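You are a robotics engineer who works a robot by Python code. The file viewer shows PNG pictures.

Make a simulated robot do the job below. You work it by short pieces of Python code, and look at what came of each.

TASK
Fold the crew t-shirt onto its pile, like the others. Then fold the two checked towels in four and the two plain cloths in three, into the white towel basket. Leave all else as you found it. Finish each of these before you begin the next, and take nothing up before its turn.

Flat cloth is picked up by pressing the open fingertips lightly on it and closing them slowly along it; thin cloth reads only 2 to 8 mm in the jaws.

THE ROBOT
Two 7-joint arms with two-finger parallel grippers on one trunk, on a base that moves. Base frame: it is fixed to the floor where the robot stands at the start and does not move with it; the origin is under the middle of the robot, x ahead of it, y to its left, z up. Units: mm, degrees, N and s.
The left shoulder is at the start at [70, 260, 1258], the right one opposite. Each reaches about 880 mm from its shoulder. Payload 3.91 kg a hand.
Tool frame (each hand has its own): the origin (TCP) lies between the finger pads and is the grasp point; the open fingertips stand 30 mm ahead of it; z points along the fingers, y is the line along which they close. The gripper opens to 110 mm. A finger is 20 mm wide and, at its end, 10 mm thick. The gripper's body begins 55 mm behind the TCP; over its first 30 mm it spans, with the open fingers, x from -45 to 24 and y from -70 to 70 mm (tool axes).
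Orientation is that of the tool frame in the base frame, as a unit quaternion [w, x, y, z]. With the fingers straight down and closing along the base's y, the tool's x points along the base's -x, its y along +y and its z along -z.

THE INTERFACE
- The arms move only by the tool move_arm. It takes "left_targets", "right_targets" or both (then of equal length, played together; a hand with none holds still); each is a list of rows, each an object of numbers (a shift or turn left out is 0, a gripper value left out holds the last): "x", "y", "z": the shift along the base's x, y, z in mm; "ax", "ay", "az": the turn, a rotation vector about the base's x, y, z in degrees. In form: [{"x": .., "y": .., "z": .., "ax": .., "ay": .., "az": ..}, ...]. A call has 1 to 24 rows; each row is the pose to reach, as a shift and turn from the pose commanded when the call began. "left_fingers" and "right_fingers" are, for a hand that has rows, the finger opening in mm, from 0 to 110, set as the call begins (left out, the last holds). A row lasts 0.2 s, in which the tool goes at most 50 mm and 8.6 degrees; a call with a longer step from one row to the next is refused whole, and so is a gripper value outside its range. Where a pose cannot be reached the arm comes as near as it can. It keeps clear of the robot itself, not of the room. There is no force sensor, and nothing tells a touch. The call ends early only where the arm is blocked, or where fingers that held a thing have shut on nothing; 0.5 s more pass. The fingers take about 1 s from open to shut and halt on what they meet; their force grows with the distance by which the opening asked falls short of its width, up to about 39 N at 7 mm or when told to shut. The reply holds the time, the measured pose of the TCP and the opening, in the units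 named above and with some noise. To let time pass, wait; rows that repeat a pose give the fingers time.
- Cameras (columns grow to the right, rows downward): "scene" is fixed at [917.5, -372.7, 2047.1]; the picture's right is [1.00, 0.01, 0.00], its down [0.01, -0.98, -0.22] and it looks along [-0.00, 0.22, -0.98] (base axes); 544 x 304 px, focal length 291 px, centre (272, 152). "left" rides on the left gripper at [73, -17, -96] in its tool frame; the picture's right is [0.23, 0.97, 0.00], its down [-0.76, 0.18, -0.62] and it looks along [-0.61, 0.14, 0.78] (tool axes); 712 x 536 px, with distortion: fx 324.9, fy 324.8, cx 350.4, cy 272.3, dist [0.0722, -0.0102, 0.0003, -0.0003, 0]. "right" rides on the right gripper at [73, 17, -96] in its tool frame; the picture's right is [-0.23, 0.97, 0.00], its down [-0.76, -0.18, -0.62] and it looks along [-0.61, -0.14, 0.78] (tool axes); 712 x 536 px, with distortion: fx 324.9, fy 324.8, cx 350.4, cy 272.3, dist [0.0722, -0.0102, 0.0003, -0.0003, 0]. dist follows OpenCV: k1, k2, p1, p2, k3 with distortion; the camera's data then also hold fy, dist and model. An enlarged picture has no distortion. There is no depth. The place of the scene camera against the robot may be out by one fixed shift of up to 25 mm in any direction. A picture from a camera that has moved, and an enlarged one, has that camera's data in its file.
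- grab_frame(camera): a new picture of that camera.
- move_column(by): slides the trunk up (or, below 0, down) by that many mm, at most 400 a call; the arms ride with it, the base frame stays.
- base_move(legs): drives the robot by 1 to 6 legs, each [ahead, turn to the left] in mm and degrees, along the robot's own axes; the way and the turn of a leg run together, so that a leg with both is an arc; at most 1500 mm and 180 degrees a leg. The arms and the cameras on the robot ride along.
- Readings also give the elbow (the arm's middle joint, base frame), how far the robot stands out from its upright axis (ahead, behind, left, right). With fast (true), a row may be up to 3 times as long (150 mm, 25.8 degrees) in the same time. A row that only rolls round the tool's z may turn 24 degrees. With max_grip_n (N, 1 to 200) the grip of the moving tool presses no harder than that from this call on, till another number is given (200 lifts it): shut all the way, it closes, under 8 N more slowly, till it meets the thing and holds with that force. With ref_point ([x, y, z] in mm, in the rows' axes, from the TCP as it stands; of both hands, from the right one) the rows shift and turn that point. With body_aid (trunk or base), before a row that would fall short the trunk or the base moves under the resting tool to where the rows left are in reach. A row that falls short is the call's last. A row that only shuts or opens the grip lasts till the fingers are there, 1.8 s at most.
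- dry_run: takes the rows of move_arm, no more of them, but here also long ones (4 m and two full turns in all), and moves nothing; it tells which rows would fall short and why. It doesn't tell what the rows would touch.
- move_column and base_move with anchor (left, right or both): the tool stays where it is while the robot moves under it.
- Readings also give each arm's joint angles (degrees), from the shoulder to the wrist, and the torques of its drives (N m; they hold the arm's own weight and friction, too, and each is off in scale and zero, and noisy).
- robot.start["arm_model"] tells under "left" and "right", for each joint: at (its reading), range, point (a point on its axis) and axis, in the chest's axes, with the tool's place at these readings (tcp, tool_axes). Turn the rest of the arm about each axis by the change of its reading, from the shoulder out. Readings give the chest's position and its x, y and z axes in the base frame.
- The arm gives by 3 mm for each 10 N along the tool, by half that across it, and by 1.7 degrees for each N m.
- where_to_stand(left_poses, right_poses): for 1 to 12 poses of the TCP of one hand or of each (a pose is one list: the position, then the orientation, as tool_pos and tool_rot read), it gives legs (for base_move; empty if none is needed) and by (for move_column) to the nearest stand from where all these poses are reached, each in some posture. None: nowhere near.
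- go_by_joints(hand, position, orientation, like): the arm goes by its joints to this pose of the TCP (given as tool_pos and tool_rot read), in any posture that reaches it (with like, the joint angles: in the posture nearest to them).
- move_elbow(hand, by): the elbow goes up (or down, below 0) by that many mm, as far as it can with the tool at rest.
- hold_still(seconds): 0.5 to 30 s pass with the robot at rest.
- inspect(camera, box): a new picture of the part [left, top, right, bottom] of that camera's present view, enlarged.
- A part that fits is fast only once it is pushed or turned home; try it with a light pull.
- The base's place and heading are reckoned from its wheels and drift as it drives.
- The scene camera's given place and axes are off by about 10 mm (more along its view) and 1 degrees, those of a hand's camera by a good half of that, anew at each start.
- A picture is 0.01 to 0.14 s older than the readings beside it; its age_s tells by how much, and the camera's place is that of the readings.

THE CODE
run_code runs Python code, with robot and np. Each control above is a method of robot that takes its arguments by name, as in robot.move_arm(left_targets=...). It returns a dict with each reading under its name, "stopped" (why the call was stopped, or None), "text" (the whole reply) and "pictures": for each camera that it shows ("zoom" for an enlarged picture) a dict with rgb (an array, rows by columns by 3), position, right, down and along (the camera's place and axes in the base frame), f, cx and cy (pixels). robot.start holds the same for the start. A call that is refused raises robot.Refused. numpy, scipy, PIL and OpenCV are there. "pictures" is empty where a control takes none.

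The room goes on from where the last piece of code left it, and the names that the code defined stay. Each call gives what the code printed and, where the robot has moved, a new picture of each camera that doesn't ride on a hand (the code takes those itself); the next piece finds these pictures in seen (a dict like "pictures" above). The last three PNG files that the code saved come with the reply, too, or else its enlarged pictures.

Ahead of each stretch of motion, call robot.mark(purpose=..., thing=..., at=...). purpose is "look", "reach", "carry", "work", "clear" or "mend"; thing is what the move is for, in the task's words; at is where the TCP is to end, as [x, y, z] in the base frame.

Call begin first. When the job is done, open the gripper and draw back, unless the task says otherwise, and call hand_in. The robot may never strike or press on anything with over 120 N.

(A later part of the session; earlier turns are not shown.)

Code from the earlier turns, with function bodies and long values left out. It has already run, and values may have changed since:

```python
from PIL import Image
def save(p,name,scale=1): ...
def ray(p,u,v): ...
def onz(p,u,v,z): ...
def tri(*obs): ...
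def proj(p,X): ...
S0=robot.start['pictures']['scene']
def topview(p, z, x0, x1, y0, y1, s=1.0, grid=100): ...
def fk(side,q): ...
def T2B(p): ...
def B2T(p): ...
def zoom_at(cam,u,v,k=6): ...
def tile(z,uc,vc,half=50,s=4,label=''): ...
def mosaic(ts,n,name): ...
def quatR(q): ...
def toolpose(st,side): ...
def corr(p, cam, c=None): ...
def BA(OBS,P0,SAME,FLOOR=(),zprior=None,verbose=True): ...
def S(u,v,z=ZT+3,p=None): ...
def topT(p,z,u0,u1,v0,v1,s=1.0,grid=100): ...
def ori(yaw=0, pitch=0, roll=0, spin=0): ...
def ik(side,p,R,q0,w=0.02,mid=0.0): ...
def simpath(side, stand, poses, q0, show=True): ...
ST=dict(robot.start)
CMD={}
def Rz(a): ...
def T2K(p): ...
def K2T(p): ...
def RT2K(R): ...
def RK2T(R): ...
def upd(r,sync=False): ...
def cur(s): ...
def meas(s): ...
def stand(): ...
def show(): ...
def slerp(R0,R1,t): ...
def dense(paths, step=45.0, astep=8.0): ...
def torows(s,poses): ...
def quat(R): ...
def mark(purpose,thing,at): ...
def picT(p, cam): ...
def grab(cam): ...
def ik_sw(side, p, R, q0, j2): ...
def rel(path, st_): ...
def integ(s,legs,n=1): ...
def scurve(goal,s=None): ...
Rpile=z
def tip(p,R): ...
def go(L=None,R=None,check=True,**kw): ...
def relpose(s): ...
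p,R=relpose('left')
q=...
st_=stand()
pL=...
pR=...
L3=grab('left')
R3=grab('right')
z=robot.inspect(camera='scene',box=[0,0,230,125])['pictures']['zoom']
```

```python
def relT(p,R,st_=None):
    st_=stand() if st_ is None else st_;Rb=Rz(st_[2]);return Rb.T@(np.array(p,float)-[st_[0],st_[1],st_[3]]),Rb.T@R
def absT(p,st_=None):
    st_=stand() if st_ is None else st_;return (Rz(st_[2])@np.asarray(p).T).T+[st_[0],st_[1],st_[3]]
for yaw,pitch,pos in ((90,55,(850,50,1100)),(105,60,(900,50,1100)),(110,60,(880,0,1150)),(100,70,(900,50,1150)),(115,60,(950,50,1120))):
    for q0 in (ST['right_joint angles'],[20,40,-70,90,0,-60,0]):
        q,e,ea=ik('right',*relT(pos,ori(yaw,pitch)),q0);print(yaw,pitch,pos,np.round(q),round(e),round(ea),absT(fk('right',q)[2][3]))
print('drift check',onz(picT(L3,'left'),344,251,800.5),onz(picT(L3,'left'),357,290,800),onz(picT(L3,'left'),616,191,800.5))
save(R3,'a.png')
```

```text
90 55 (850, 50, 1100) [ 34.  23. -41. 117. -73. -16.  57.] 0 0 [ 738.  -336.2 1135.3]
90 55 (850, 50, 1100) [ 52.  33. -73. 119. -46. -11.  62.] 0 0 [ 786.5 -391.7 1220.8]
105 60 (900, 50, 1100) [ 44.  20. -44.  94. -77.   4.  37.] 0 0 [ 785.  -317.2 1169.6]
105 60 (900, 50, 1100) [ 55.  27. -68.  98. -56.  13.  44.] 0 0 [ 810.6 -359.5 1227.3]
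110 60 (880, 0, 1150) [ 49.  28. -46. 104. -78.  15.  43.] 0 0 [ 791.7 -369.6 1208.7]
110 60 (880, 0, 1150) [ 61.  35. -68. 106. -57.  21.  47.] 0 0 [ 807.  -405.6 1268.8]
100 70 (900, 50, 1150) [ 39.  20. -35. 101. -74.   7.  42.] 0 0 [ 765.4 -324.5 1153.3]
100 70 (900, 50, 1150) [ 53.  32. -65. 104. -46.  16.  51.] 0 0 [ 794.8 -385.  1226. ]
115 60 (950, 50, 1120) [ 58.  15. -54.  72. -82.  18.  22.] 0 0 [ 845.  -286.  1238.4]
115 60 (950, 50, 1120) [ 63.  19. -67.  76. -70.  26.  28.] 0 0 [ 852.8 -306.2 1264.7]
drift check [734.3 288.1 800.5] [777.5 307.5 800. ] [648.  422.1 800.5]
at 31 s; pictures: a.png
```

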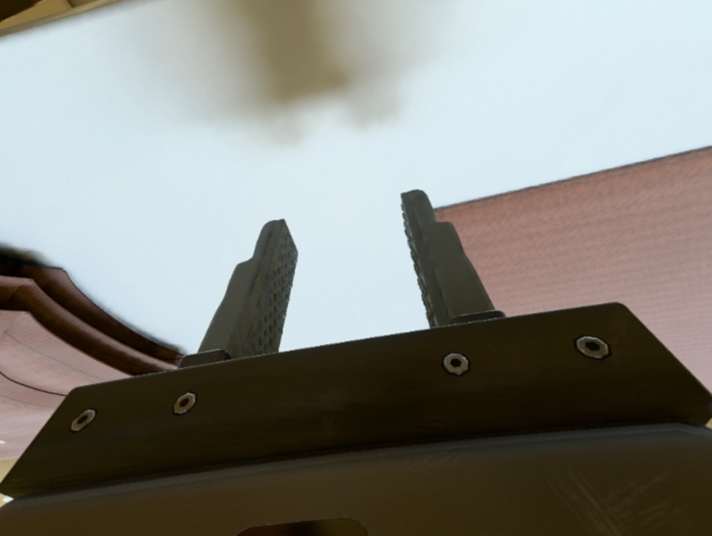

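```python
def joints_to(side,p,R,like):
    q,e,ea=ik(side,*relT(p,R),like)
    assert e<3 and ea<2,(q,e,ea)
    r=upd(robot.go_by_joints(hand=side,position=[float(x) for x in T2K(p)],orientation=quat(RT2K(R)),like=[float(x) for x in q]))
    CMD[side]=toolpose(ST,side); show(); return r
mark('look','towels on the left wall',(900,60,1130))
joints_to('right',(900,60,1130),ori(105,72),[48,26,-55,100,-60,13,45])
RW=grab('right')
Image.fromarray(np.rot90(RW['rgb'],2).astype('uint8')).resize((1424,1072),Image.LANCZOS).save('a.png')
```

```text
l pos [646.1 283.8 892. ] err [-0.3  0.2 -0.6] z-axis [ 20  -2 -98] w 50.6 q [-24  37 -33 130 -30 -79  77] elbow [ 426  526 1122]
r pos [ 900.9   60.5 1129. ] err [0. 0. 0.] z-axis [-24  92 -31] w 49.9 q [ 47  25 -55  96 -59  18  40] elbow [ 789 -349 1190]
stand [ 454.5   54.7   -0.8 1417.8] t 33.5
at 34 s; pictures: scene, a.png
```

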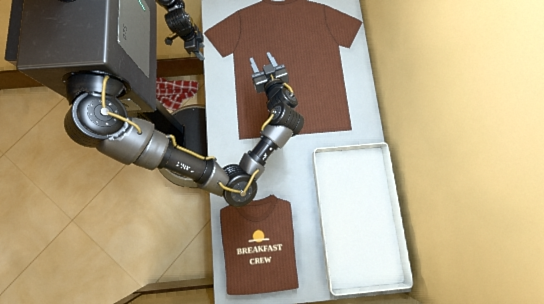

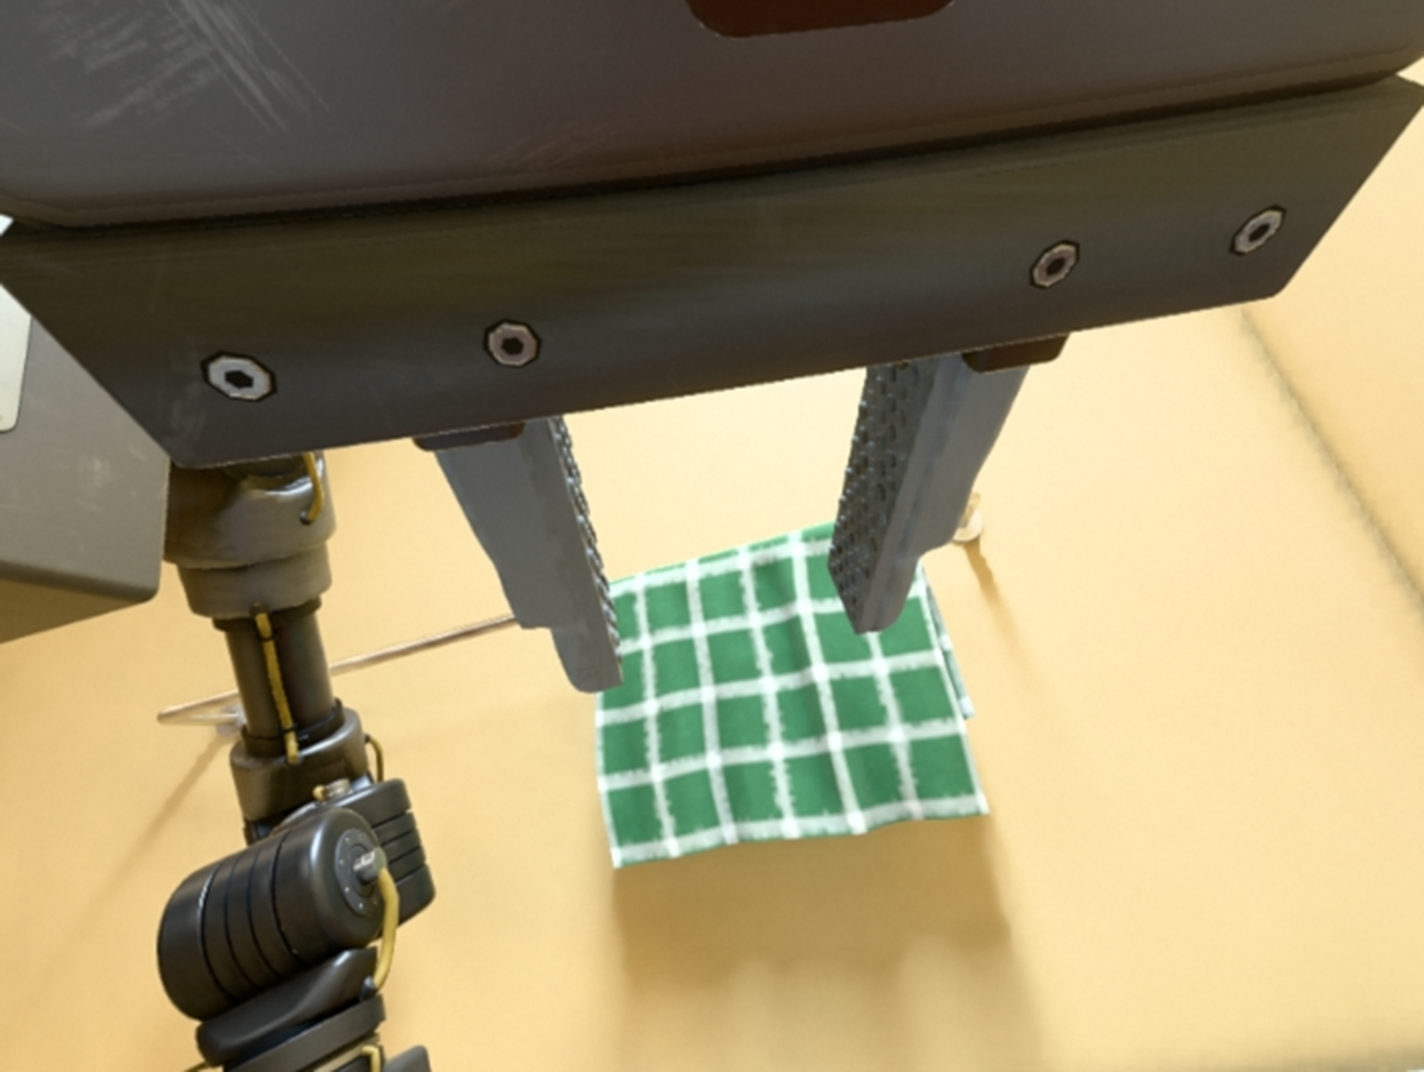

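```python
def onv(p,u,v,vv):
    o,d=ray(p,u,v); return o+d*(vv-o[1])/d[1]
RWt=picT(RW,'right')
def rw(u,v): return 711-((u+.5)/2-.5),535-((v+.5)/2-.5)
for n,uv in dict(mountL=(228,722),mountR=(966,528)).items(): print(n,[onv(RWt,*rw(*uv),vv) for vv in (650,660)])
for n,uv in dict(endL=(160,717),rail=(500,622),tTL=(612,583),tTR=(830,523),tBL=(615,866),tBR=(988,812),back=(970,715)).items(): print(n,[onv(RWt,*rw(*uv),vv) for vv in (540,560,580)])
za=robot.inspect(camera='right',box=[540,130,680,235])['pictures']['zoom']
zb=robot.inspect(camera='right',box=[180,90,440,300])['pictures']['zoom']
zc=robot.inspect(camera='right',box=[190,230,290,310])['pictures']['zoom']
for z,n in ((za,'a'),(zb,'b'),(zc,'c')): Image.fromarray(np.rot90(z['rgb'],2).astype('uint8')).save(n+'.png')
RWz=(za,zb,zc)
```

```text
mountL [array([ 205.5,  650. , 1271. ]), array([ 195.5,  660. , 1273.6])]
mountR [array([1084.4,  650. , 1267.7]), array([1086.8,  660. , 1270.2])]
endL [array([ 241.1,  540. , 1266.5]), array([ 218.5,  560. , 1272.4]), array([ 196. ,  580. , 1278.3])]
rail [array([ 605.1,  540. , 1268.6]), array([ 594.8,  560. , 1274.6]), array([ 584.5,  580. , 1280.6])]
tTL [array([ 723.8,  540. , 1277.1]), array([ 717.4,  560. , 1283.4]), array([ 711.1,  580. , 1289.7])]
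tTR [array([ 943.3,  540. , 1278. ]), array([ 944.4,  560. , 1284.3]), array([ 945.4,  580. , 1290.6])]
tBL [array([ 687.2,  540. , 1034.1]), array([ 679.6,  560. , 1032.2]), array([ 672.1,  580. , 1030.3])]
tBR [array([ 995.5,  540. , 1015. ]), array([ 998.3,  560. , 1012.5]), array([1001.2,  580. , 1009.9])]
back [array([1007.3,  540. , 1086.3]), array([1010.5,  560. , 1086.2]), array([1013.7,  580. , 1086. ])]
at 34 s; pictures: a.png, b.png, c.png
```

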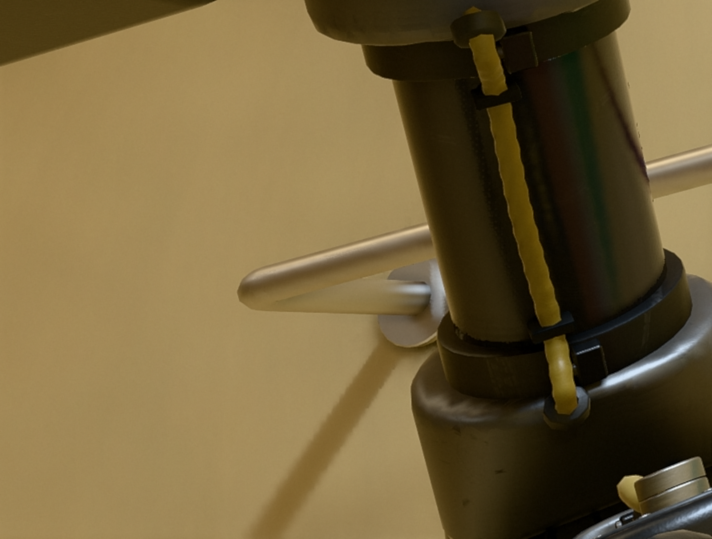

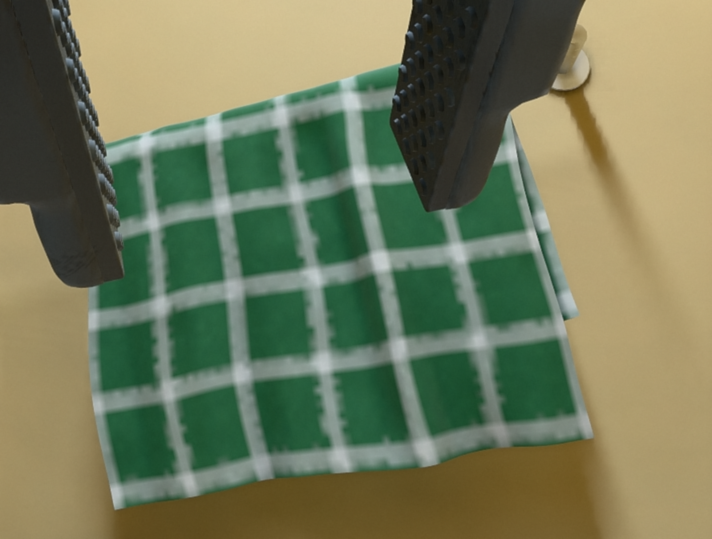

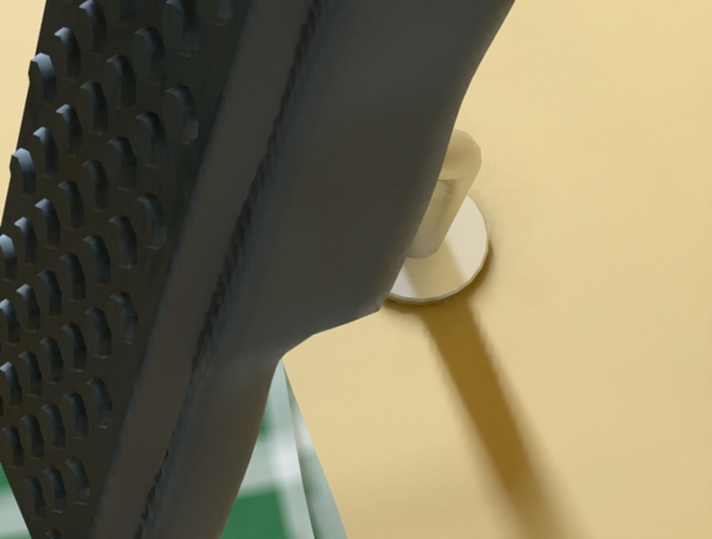

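```python
for yaw,pitch,pos in ((-70,65,(880,-250,1100)),(-75,60,(850,-300,1080)),(-80,65,(850,-330,1100)),(-65,65,(800,-300,1100))):
    for q0 in ([20,10,0,100,60,-40,0],[30,10,30,100,60,-10,-30]):
        q,e,ea=ik('right',*relT(pos,ori(yaw,pitch)),q0);print(yaw,pitch,pos,np.round(q),round(e),round(ea),absT(fk('right',q)[2][3]))
print(absT(fk('right',ST['right_joint angles'])[2]))
```

```text
-70 65 (880, -250, 1100) [  3. -22. -14. 118.  83.  -6. -37.] 24 6 [ 567.8  -58.2 1071.6]
-70 65 (880, -250, 1100) [  3. -22. -14. 118.  83.  -6. -37.] 24 6 [ 567.9  -58.2 1071.6]
-75 60 (850, -300, 1080) [  3. -22.  -5. 121.  83. -12. -39.] 22 5 [ 570.6  -63.  1070. ]
-75 60 (850, -300, 1080) [  3. -22.  -5. 121.  83. -12. -39.] 22 5 [ 570.6  -63.  1070. ]
-80 65 (850, -330, 1100) [  7. -22.  -1. 121.  83.  -7. -41.] 17 4 [ 597.7  -65.5 1074. ]
-80 65 (850, -330, 1100) [  7. -22.  -1. 121.  83.  -7. -41.] 17 4 [ 597.7  -65.5 1074. ]
-65 65 (800, -300, 1100) [ -7. -22. -14. 137.  83. -10. -50.] 2 0 [ 512.2  -57.6 1068.8]
-65 65 (800, -300, 1100) [ -7. -22. -14. 137.  83. -10. -50.] 2 0 [ 512.2  -57.6 1068.8]
[[ 521.5 -134.2 1417.9]
 [ 520.5 -206.5 1417.9]
 [ 595.3 -255.4 1347.7]
 [ 790.  -346.6 1190.1]
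 [ 948.1 -178.5 1229.6]
 [ 946.9 -112.5 1188.8]
 [ 933.5  -62.  1171.7]]
at 34 s; pictures: none, as the robot has not moved
```

```python
for yaw,pitch,pos in ((-55,62,(830,-380,1080)),(-60,62,(830,-420,1080))):
    q,e,ea=ik('right',*relT(pos,ori(yaw,pitch)),[10,0,0,115,55,-30,-20]);print(yaw,pitch,pos,np.round(q),round(e),round(ea),absT(fk('right',q)[2][3]))
mark('look','cloths on the right wall',(830,-420,1080))
joints_to('right',(830,-420,1080),ori(-60,62),q)
RW2=grab('right')
Image.fromarray(np.rot90(RW2['rgb'],2).astype('uint8')).resize((1424,1072),Image.LANCZOS).save('a.png')
```

```text
-55 62 (830, -380, 1080) [ -4. -14.   3. 135.  73. -37. -49.] 0 0 [ 529.5 -118.7 1048.7]
-60 62 (830, -420, 1080) [  0. -12.  10. 132.  72. -38. -49.] 0 0 [ 554.2 -133.5 1046.9]
l pos [645.9 283.6 892.5] err [-0.5 -0.1 -0.1] z-axis [ 20  -2 -98] w 50.6 q [-24  37 -34 131 -30 -79  78] elbow [ 428  528 1122]
r pos [ 829.8 -420.2 1080.2] err [0. 0. 0.] z-axis [ 44 -77 -47] w 49.9 q [   7   58  -38  132  -30 -115  132] elbow [ 567 -517 1203]
stand [ 454.5   54.7   -0.8 1417.4] t 37.0
at 37 s; pictures: scene, a.png
```

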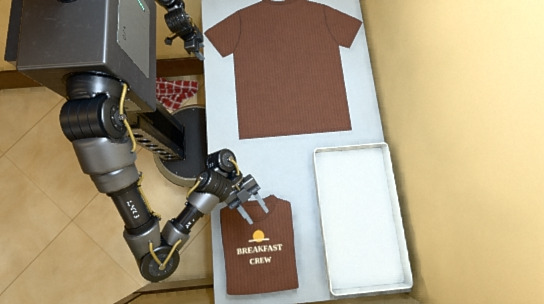

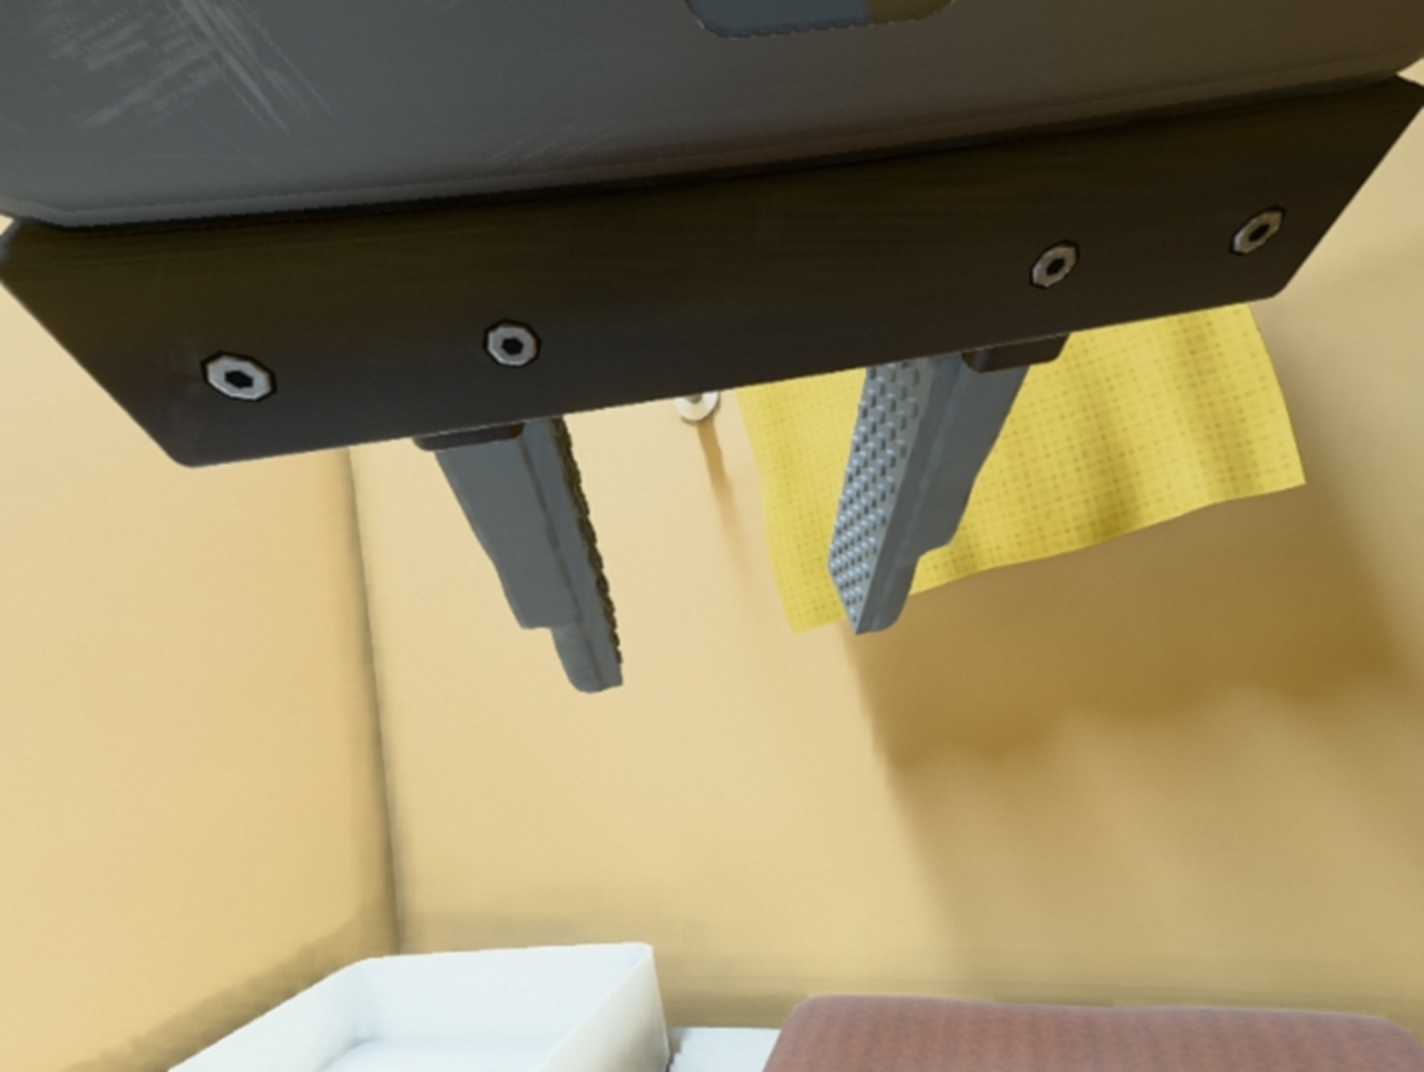

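```python
RW2t=picT(RW2,'right')
print('mount',[onv(RW2t,*rw(697,404),vv) for vv in (-800,-810)])
for n,uv in dict(BL=(792,632),BR=(1306,483),TL=(738,388),TR=(1248,303)).items(): print(n,[onv(RW2t,*rw(*uv),vv) for vv in (-700,-715,-730)])
St=picT(S0,'scene')
def s3(u,v): return (u+.5)/3-.5,(v+.5)/3-.5
print('basket BL',tri((RW2t,*rw(645,945)),(St,*s3(997,885))),'basket BR',tri((RW2t,*rw(365,960)),(St,*s3(1236,860))))
print('pile BR',tri((RW2t,*rw(808,998)),(St,*s3(894,860))),'pile BL',tri((RW2t,*rw(1390,1018)),(St,*s3(684,882))))
print('corner',[onv(RW2t,*rw(*uv),-808) for uv in ((350,455),(398,945))])
print('table end',onz(RW2t,*rw(720,1027),797))
# collar peaks from the earlier right view (before the drift correction)
Rp_=corr(Rpile,'right')
for k in ('position','right','down','along'): Rp_[k]=B2T(Rp_[k])
Rp_['position']=Rp_['position']-[1,-6.3,0]
print('top collar far peak',tri((Rp_,276/1.5,418/1.5),(St,*s3(820,585))),'far shoulder',tri((Rp_,350/1.5,630/1.5),(St,*s3(872,606))))
```

```text
mount [array([ 984.3, -800. , 1262.5]), array([ 988.3, -810. , 1266.6])]
BL [array([ 914.3, -700. , 1059.3]), array([ 919.2, -715. , 1059.2]), array([ 924.1, -730. , 1059.2])]
BR [array([ 659. , -700. , 1078.7]), array([ 654.1, -715. , 1079.4]), array([ 649.2, -730. , 1080. ])]
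TL [array([ 912.9, -700. , 1221.8]), array([ 917.8, -715. , 1227.9]), array([ 922.7, -730. , 1234.1])]
TR [array([ 655. , -700. , 1168.1]), array([ 650. , -715. , 1172.2]), array([ 644.9, -730. , 1176.4])]
basket BL (array([1085.2, -741.6,  870.1]), [np.float64(1.5113869792621635), np.float64(1.5113869792619938)]) basket BR (array([1378. , -745.8,  867.2]), [np.float64(4.013406792945416), np.float64(4.013406792945557)])
pile BR (array([ 961.2, -707.4,  854.2]), [np.float64(2.8904687396818805), np.float64(2.890468739682079)]) pile BL (array([ 702.5, -706.2,  856.1]), [np.float64(2.286762741518351), np.float64(2.286762741518445)])
corner [array([1404.8, -808. , 1350.3]), array([1409.3, -808. ,  851.7])]
table end [1063.4 -783.   797. ]
top collar far peak (array([ 904.4, -360.9,  836.2]), [np.float64(0.00179312841200588), np.float64(0.00179312841185574)]) far shoulder (array([ 968.1, -396.8,  848.1]), [np.float64(2.2384514382940353), np.float64(2.2384514382942404)])
at 37 s; pictures: none, as the robot has not moved
```

```python
def jpath(side,q1,q0=None,n=8):
    q0=np.array(ST[side+'_joint angles'] if q0 is None else q0);q1=np.array(q1)
    for t in np.linspace(0,1,n+1):
        p,R,pts=fk(side,q0+(q1-q0)*t); print('  tip',np.round(absT(p+30*R[:,2])),'wrist',np.round(absT(pts[5])),'elbow',np.round(absT(pts[3])))
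plL=((715,335,885),ori(0,5));plR=((794,-72,895),ori(0,8))
for j2 in (4,8,12):
    ql,e=ik_sw('left',*relT(*plL),[-25,8,0,120,-30,-90,30],j2);print(np.round(ql),e)
ql,e=ik_sw('left',*relT(*plL),[-25,8,0,120,-30,-90,30],7);jpath('left',ql)
qr,e=ik_sw('right',*relT(*plR),[-5,8,-25,105,-10,-92,37],8);print(np.round(qr),e);jpath('right',qr)
```

```text
[-26.   4.  -4. 124.  23. -93. -16.] 0.0006068829555426931
[-25.   8. -10. 123.  33. -93. -20.] 0.0007091270256282589
[-23.  12. -16. 123.  44. -94. -23.] 0.000818208361414024
  tip [652. 285. 863.] wrist [ 607.  289. 1078.] elbow [ 427.  529. 1122.]
  tip [680. 285. 866.] wrist [ 628.  285. 1079.] elbow [ 422.  510. 1110.]
  tip [702. 290. 868.] wrist [ 648.  285. 1081.] elbow [ 417.  489. 1100.]
  tip [719. 298. 869.] wrist [ 665.  288. 1082.] elbow [ 412.  468. 1091.]
  tip [730. 308. 870.] wrist [ 679.  294. 1083.] elbow [ 408.  447. 1083.]
  tip [735. 318. 868.] wrist [ 690.  303. 1083.] elbow [ 404.  425. 1076.]
  tip [734. 326. 865.] wrist [ 697.  313. 1082.] elbow [ 401.  403. 1071.]
  tip [728. 332. 861.] wrist [ 700.  324. 1079.] elbow [ 399.  380. 1067.]
  tip [718. 335. 855.] wrist [ 698.  335. 1074.] elbow [ 396.  357. 1064.]
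[ -5.   8. -32. 113.  -3. -97.  36.] 4.7803827811612095e-05
  tip [ 844. -441. 1066.] wrist [ 746. -273. 1168.] elbow [ 568. -516. 1203.]
  tip [ 843. -405. 1025.] wrist [ 752. -250. 1153.] elbow [ 566. -491. 1170.]
  tip [ 839. -364.  987.] wrist [ 757. -226. 1138.] elbow [ 562. -462. 1140.]
  tip [ 834. -320.  955.] wrist [ 761. -202. 1125.] elbow [ 556. -431. 1113.]
  tip [ 828. -273.  927.] wrist [ 764. -177. 1114.] elbow [ 549. -397. 1090.]
  tip [ 821. -224.  904.] wrist [ 766. -151. 1104.] elbow [ 540. -360. 1071.]
  tip [ 814. -174.  886.] wrist [ 767. -125. 1095.] elbow [ 531. -322. 1056.]
  tip [ 806. -123.  873.] wrist [ 768.  -99. 1088.] elbow [ 521. -283. 1046.]
  tip [798. -72. 865.] wrist [ 767.  -72. 1083.] elbow [ 511. -243. 1040.]
at 37 s; pictures: none, as the robot has not moved
```

```python
mark('reach','crew t-shirt',plR[0]); joints_to('right',*plR,qr)
mark('reach','crew t-shirt',plL[0]); joints_to('left',*plL,ql)
L4=grab('left');R4=grab('right');ST4=dict(ST)
mosaic([L4['rgb'],R4['rgb']],2,'a.png')
```

```text
l pos [645.6 283.4 892.5] err [-0.7 -0.2 -0.1] z-axis [ 20  -2 -98] w 50.6 q [-24  37 -33 131 -29 -79  77] elbow [ 427  528 1122]
r pos [794.3 -71.7 895.5] err [0. 0. 0.] z-axis [ 14   0 -99] w 49.9 q [ -5   8 -33 112  -3 -97  36] elbow [ 512 -243 1040]
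stand [ 454.5   54.7   -0.8 1417.5] t 39.4
l pos [714.9 334.9 885. ] err [0. 0. 0.] z-axis [   9    0 -100] w 50.6 q [-25   6  -8 124  29 -93 -18] elbow [ 395  353 1064]
r pos [794. -72. 895.] err [-0.3 -0.3 -0.5] z-axis [ 14   0 -99] w 49.9 q [ -5   8 -33 112  -3 -97  36] elbow [ 512 -244 1040]
stand [ 454.5   54.7   -0.8 1417.7] t 41.8
at 42 s; pictures: scene, a.png
```

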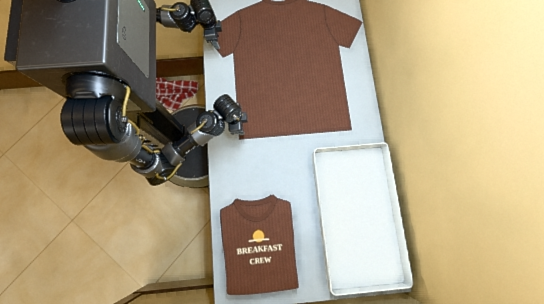

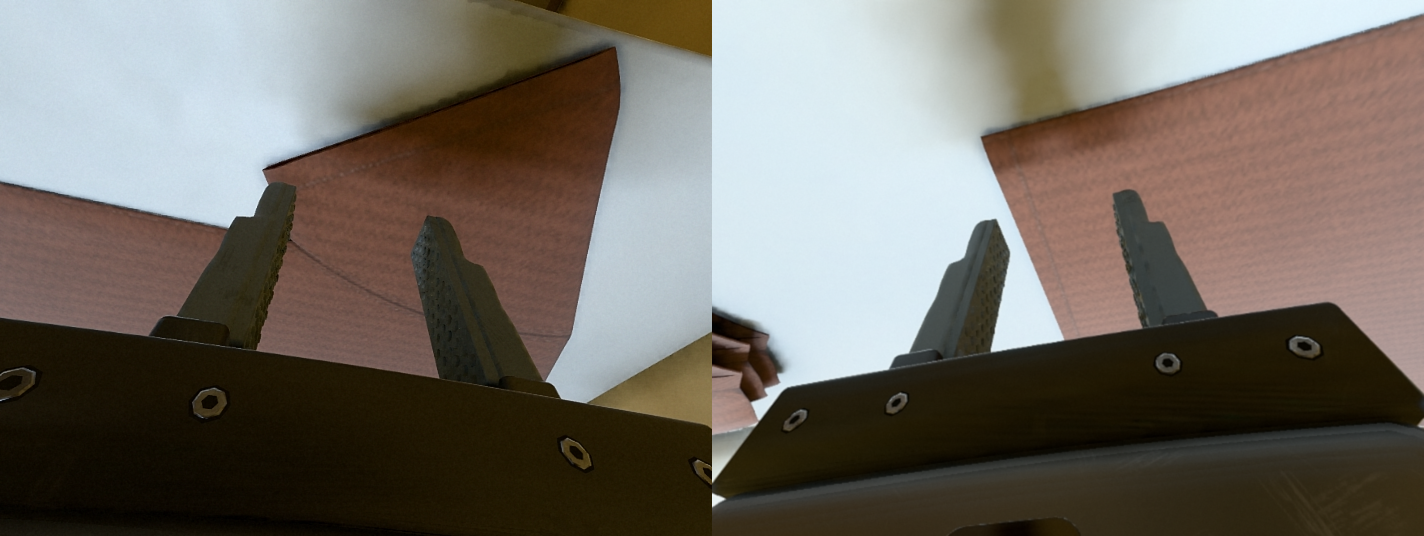

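```python
l3,l4,r3,r4=picT(L3,'left'),picT(L4,'left'),picT(R3,'right'),picT(R4,'right')
print(tri((l3,344,251),(l4,263.5,170)),tri((l3,616,191),(l4,615,47)))
print(onz(l4,263.5,170,800),onz(l4,615,47,800),onz(r4,269,136,800))
mark('reach','crew t-shirt',(707,362,827))
go(L=[tip((710,360,813),ori(0,4))],R=[tip((795,-72,813),ori(0,4))],step=25)
L5=grab('left');R5=grab('right')
mosaic([L5['rgb'],R5['rgb']],2,'a.png')
print(ST['left_joint torques'],ST['right_joint torques'])
```

```text
(array([732.2, 287.8, 802.6]), [np.float64(0.11611620720349324), np.float64(0.11611620720354372)]) (array([649.1, 423.8, 798.5]), [np.float64(0.13920511493346008), np.float64(0.13920511493340743)])
[733.7 287.2 800. ] [649.1 422.7 800. ] [ 778.4 -108.6  800. ]
l pos [708.  359.  842.7] err [ 0.1 -1.  -0.2] z-axis [   7    0 -100] w 50.6 q [-24  -6   8 115  29 -86 -38] elbow [ 403  276 1061]
r pos [793.  -72.1 842.2] err [ 0.1 -0.1 -0.7] z-axis [   7    0 -100] w 49.9 q [ -6   5 -30 102  -3 -91  32] elbow [ 510 -226 1039]
stand [ 454.5   54.7   -0.8 1417.8] t 42.9
[-0.37, -0.39, 1.35, 8.81, 0.12, 0.41, -0.04] [6.22, -1.79, 0.0, 6.68, 0.1, -0.13, -0.01]
at 43 s; pictures: scene, a.png
```

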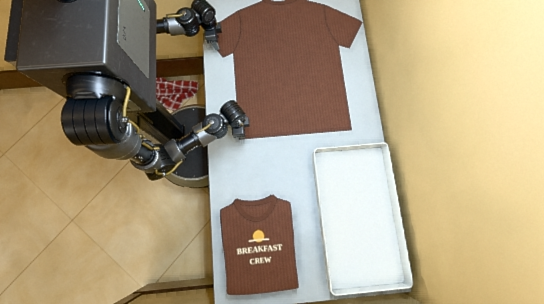

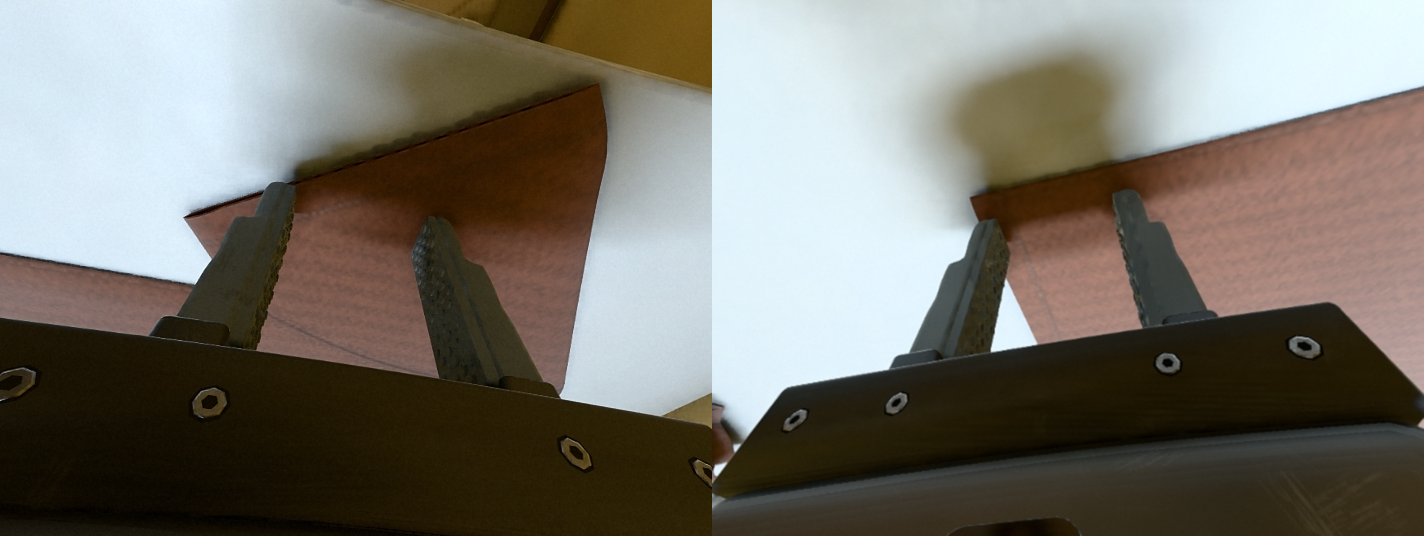

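```python
def foldpath(p0,p1,H,pitches,n=10,yaw=0,zend=None):
    # tip path from p0 to p1 over an arch of height H
    out=[]
    for i in range(1,n+1):
        t=i/n; s=0.5*t+0.5*(1-np.cos(np.pi*t))/2
        p=np.array(p0,float)+(np.array(p1,float)-p0)*s; p[2]+=H*np.sin(np.pi*t)
        out.append(tip(p,ori(np.interp(t,np.linspace(0,1,np.size(yaw)),np.atleast_1d(yaw)),np.interp(t,np.linspace(0,1,len(pitches)),pitches))))
    return out
fl=foldpath((710,360,800),(1058,360,818),115,(4,16,22,14,0),14);fr=foldpath((795,-72,800),(973,-72,815),60,(4,10,12,6,-5),14)
go(L=fl,R=fr,dry=True)
def torq(n=6):
    rs=[robot.grab_frame(camera='scene') for _ in range(n)]
    return {s:(np.mean([r[s+'_joint torques'] for r in rs],0),K2T(np.mean([r[s+'_tool_pos'] for r in rs],0))) for s in ('left','right')}
def fz(side,dtau,q=None):
    # force on the tool (table frame) from a change of joint torques
    q=np.array(ST[side+'_joint angles'] if q is None else q);J=np.zeros((3,7));p0=fk(side,q)[0]
    for i in range(7):
        qq=q.copy();qq[i]+=0.1;J[:,i]=(fk(side,qq)[0]-p0)/np.radians(0.1)/1000
    return Rz(stand()[2])@np.linalg.lstsq(J.T,-np.asarray(dtau),rcond=None)[0]
try:
    T0=torq();print(T0)
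except Exception as e: print('no readings',e)
go(L=[tip((710,360,799),ori(0,4))],R=[tip((795,-72,799),ori(0,4))],step=7)
T1=torq()
for s in T1: print(s,T1[s][0]-T0[s][0],fz(s,T1[s][0]-T0[s][0]),T1[s][1]-cur(s)[0])
mosaic([robot.inspect(camera=c,box=[200,120,520,360])['pictures']['zoom']['rgb'] for c in ('left','right')],2,'a.png')
```

```text
14 rows; every row is in reach
no readings 'left_joint torques'
l pos [707.4 359.9 832.3] err [-0.5 -0.1  3.4] z-axis [   8    0 -100] w 50.6 q [-23  -9  11 113  28 -84 -41] elbow [ 410  261 1061]
r pos [792.7 -72.  832.2] err [-0.3 -0.   3.3] z-axis [   7    0 -100] w 49.9 q [ -5   6 -30 100  -3 -89  33] elbow [ 512 -228 1039]
stand [ 454.5   54.7   -0.8 1418.2] t 43.6
Traceback (most recent call last):
  File "code33", line 24, in <module>
    T1=torq()
  File "code33", line 13, in torq
    return {s:(np.mean([r[s+'_joint torques'] for r in rs],0),K2T(np.mean([r[s+'_tool_pos'] for r in rs],0))) for s in ('left','right')}
                        ~^^^^^^^^^^^^^^^^^^^^
KeyError: 'left_joint torques'
at 44 s; pictures: scene
```

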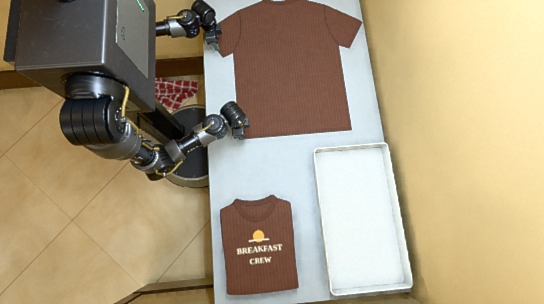

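```python
print(ST['left_joint torques'],ST['right_joint torques'],fz('left',np.array(ST['left_joint torques'])-[-0.37, -0.39, 1.35, 8.81, 0.12, 0.41, -0.04]),fz('right',np.array(ST['right_joint torques'])-[6.22, -1.79, 0.0, 6.68, 0.1, -0.13, -0.01]))
def hands(name='a.png',box=[200,120,520,360],sides=('left','right')):
    ims=[robot.inspect(camera=c,box=box)['pictures']['zoom']['rgb'] if box else grab(c)['rgb'] for c in sides]
    mosaic([(255*(np.rot90(i,2)/255.)**0.7).astype('uint8') for i in ims],len(ims),name)
hands('a.png')
mark('work','crew t-shirt',(708,360,832))
go(L=[tip((710,360,800.2),ori(0,4))],R=[tip((795,-72,800.2),ori(0,4))],lf=0,rf=0,max_grip_n=6)
hands('b.png')
```

```text
[-2.34, -0.96, 0.91, 3.49, 0.05, 0.33, -0.06] [4.09, -0.55, -0.32, 2.65, 0.12, -0.06, 0.01] [-2.3  0.1 18.5] [-2.5 -1.2 13.9]
l pos [708.4 360.1 832.5] err [0.5 0.1 2.4] z-axis [   7    0 -100] w 28.1 q [-23  -8  10 113  29 -84 -40] elbow [ 408  266 1061]
r pos [793.  -71.6 832.3] err [0.1 0.4 2.2] z-axis [   7    0 -100] w 28.3 q [ -5   6 -30 100  -3 -89  33] elbow [ 512 -229 1039]
stand [ 454.5   54.7   -0.8 1417.7] t 45.4
at 45 s; pictures: scene, a.png, b.png
```

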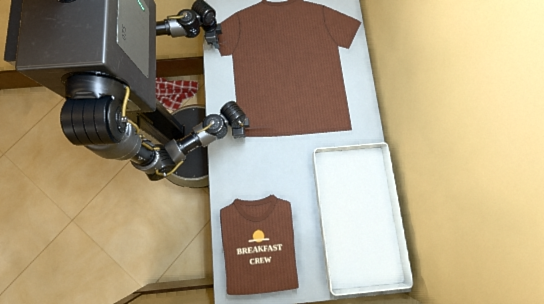

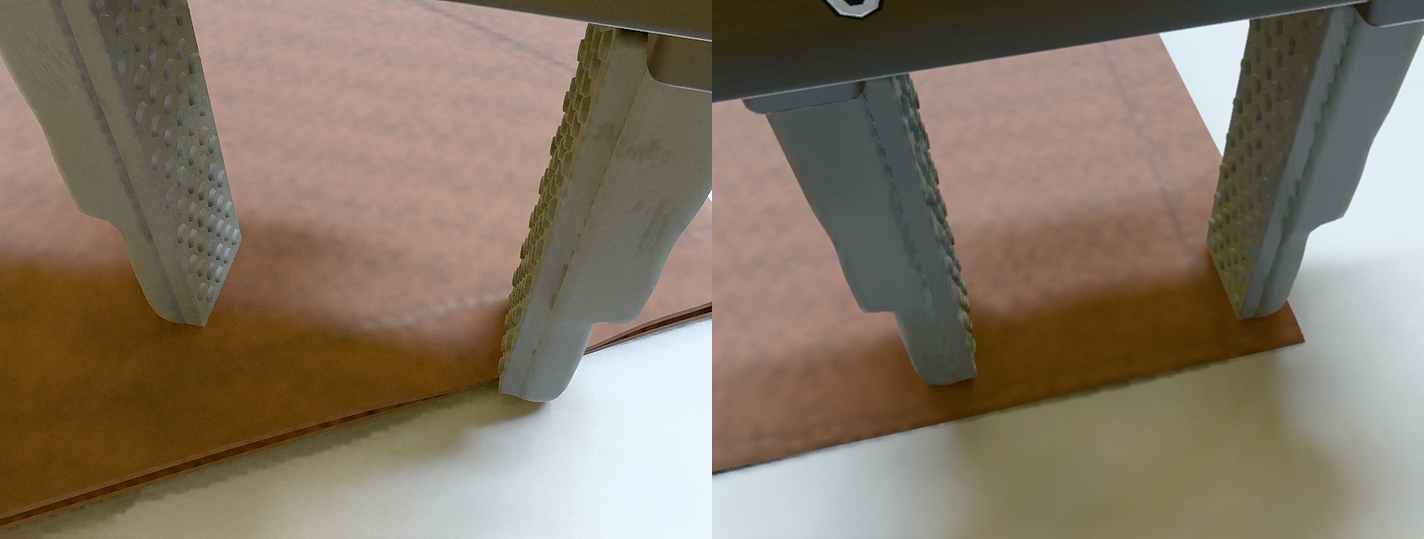

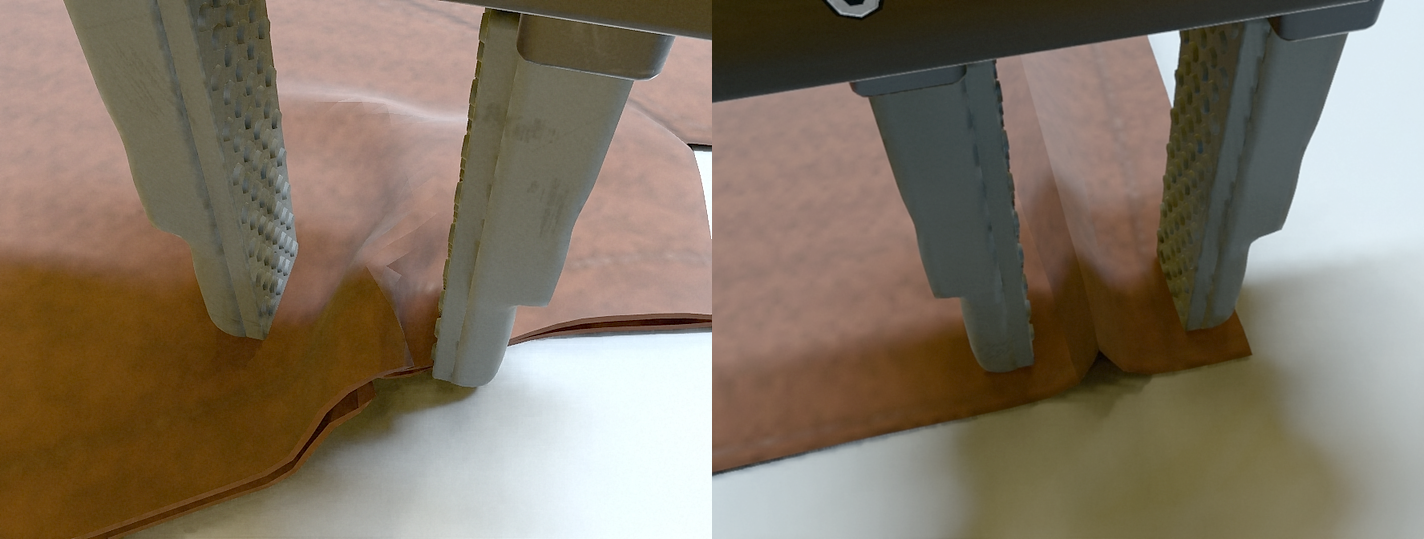

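```python
go(L=[cur('left')],R=[cur('right')],lf=0,rf=0,max_grip_n=30)
hands('a.png')
z=robot.inspect(camera='scene',box=[195,0,375,150])['pictures']['zoom'];save(z,'b.png',2)
```

```text
l pos [708.1 360.  832.6] err [0.2 0.  2.5] z-axis [   7    0 -100] w 3.7 q [-23  -8  10 113  29 -84 -40] elbow [ 409  266 1061]
r pos [793.1 -71.6 832.3] err [0.2 0.4 2.2] z-axis [   7    0 -100] w 3.2 q [ -5   6 -30 100  -3 -89  33] elbow [ 512 -228 1039]
stand [ 454.5   54.7   -0.8 1417.8] t 46.6
at 47 s; pictures: scene, a.png, b.png
```

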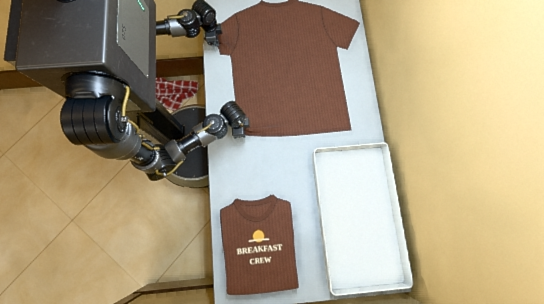

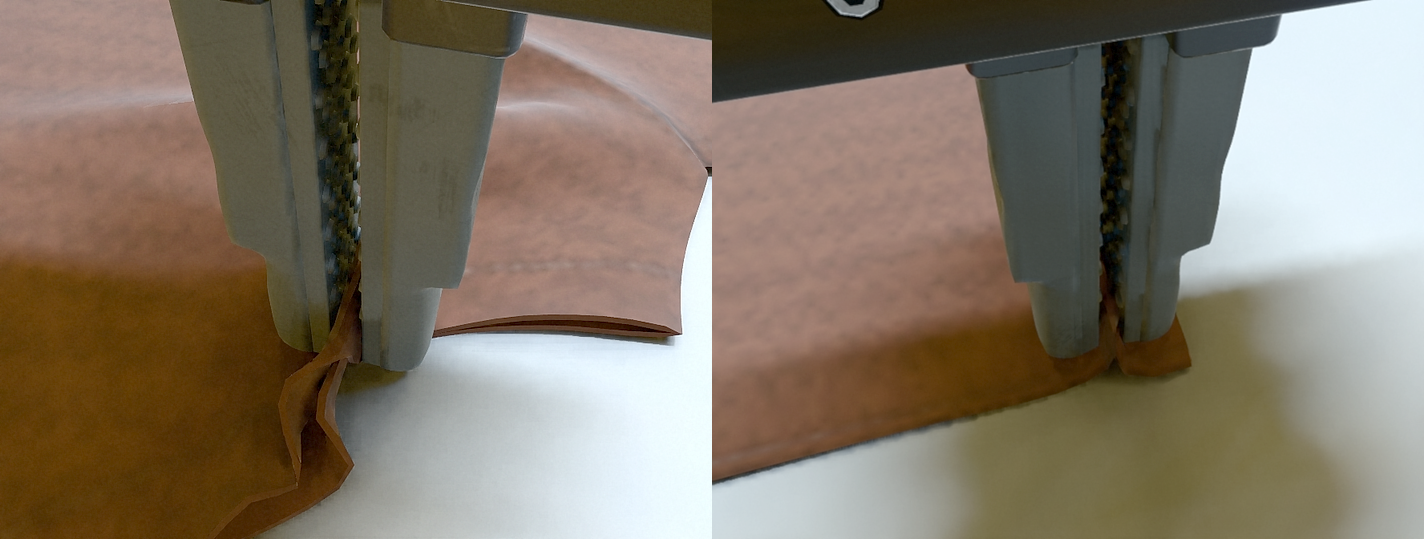

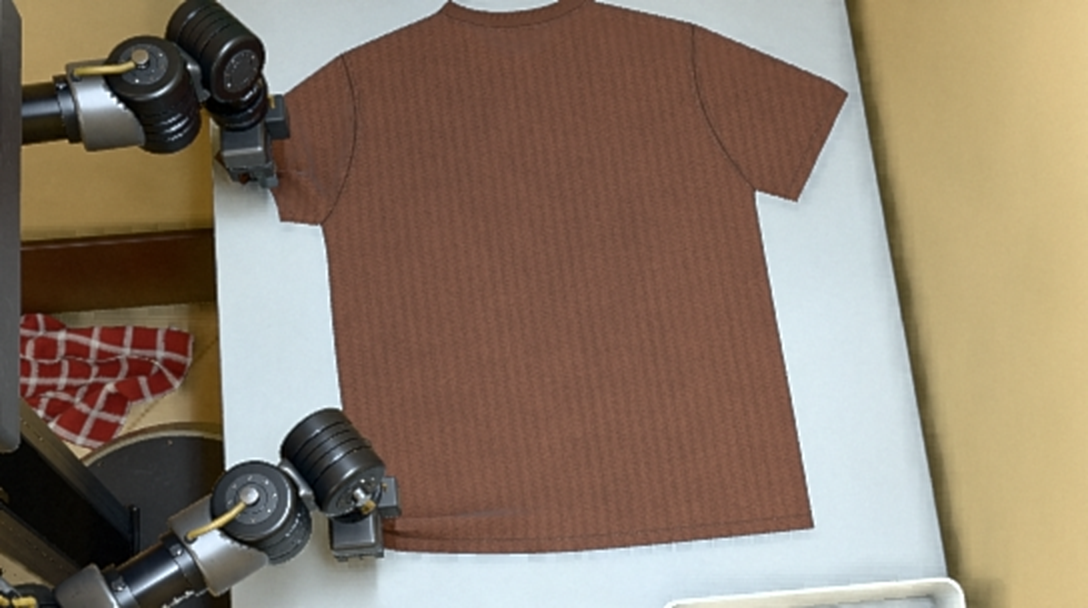

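```python
def top(name='a.png',z=802,u0=620,u1=1420,v0=-200,v1=620,s=1.3,grid=50):
    St=picT(S0,'scene')
    uv=proj(St,[[u,v,z] for u in (u0,u1) for v in (v0,v1)])
    box=[int(max(0,uv[:,0].min())),int(max(0,uv[:,1].min())),int(min(544,uv[:,0].max()+1)),int(min(304,uv[:,1].max()+1))]
    zp=picT(robot.inspect(camera='scene',box=box)['pictures']['zoom'],'scene')
    im=topview(zp,z,u0,u1,v0,v1,s,grid)
    if name: Image.fromarray(im).save(name)
    return im
top();
```

```text
at 47 s; pictures: a.png
```

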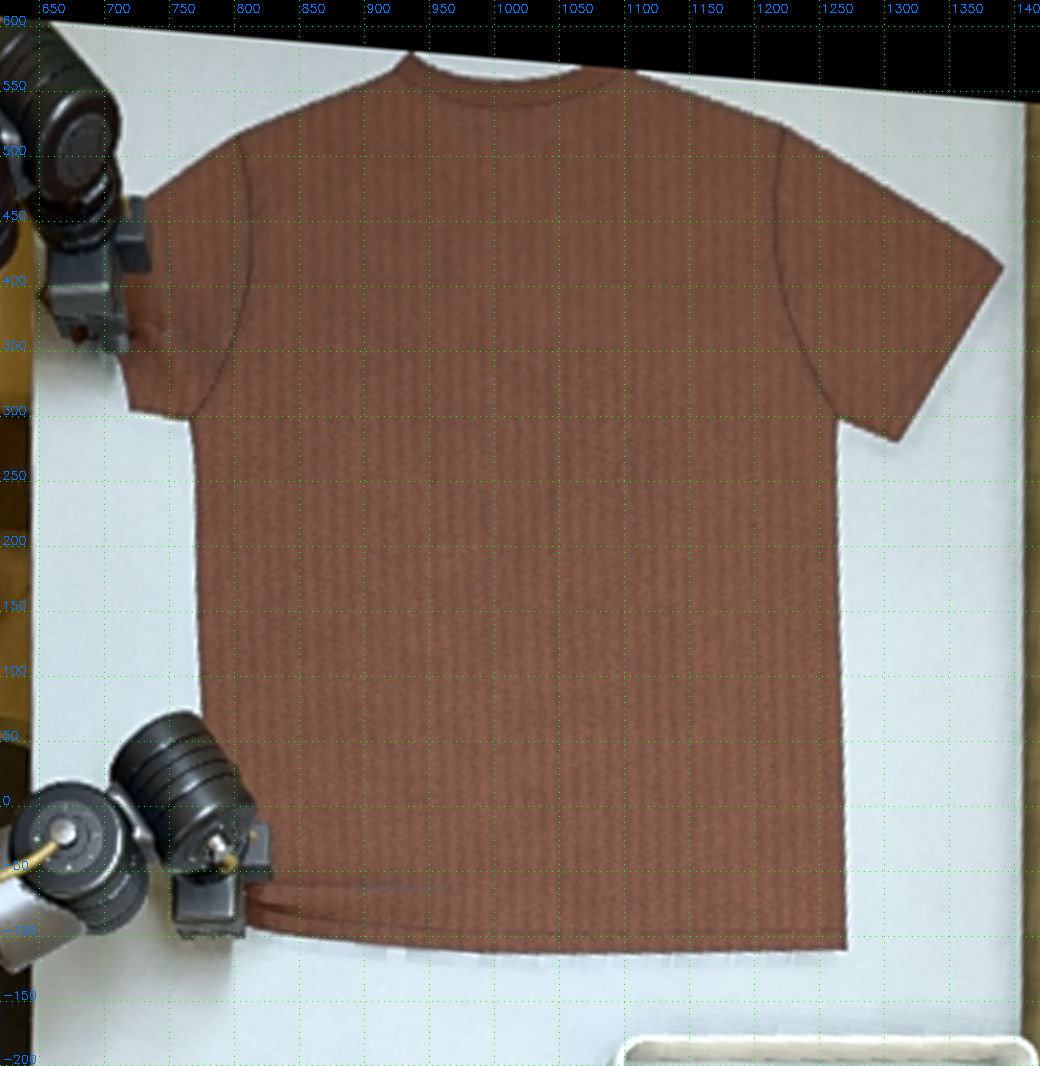

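```python
fl=foldpath((710,360,802),(1005,362,828),105,(4,16,22,14,2),14);fr=foldpath((795,-72,802),(938,-67,822),55,(4,10,12,6,-3),14)
mark('work','crew t-shirt',fl[-1][0])
go(L=fl,R=fr)
top('a.png');hands('b.png',box=None)
```

```text
l pos [1004.9  361.9  857.5] err [ 1.  -0.1 -0.5] z-axis [   4   -1 -100] w 3.5 q [ 22   0   5  69  23 -88 -26] elbow [ 696  315 1078]
r pos [939.9 -67.6 850.9] err [ 0.4 -0.6 -1.1] z-axis [  -5    0 -100] w 3.2 q [ 16  -6 -16  74  -4 -94  21] elbow [ 654 -160 1066]
stand [ 454.5   54.7   -0.8 1418. ] t 50.6
at 51 s; pictures: scene, a.png, b.png
```

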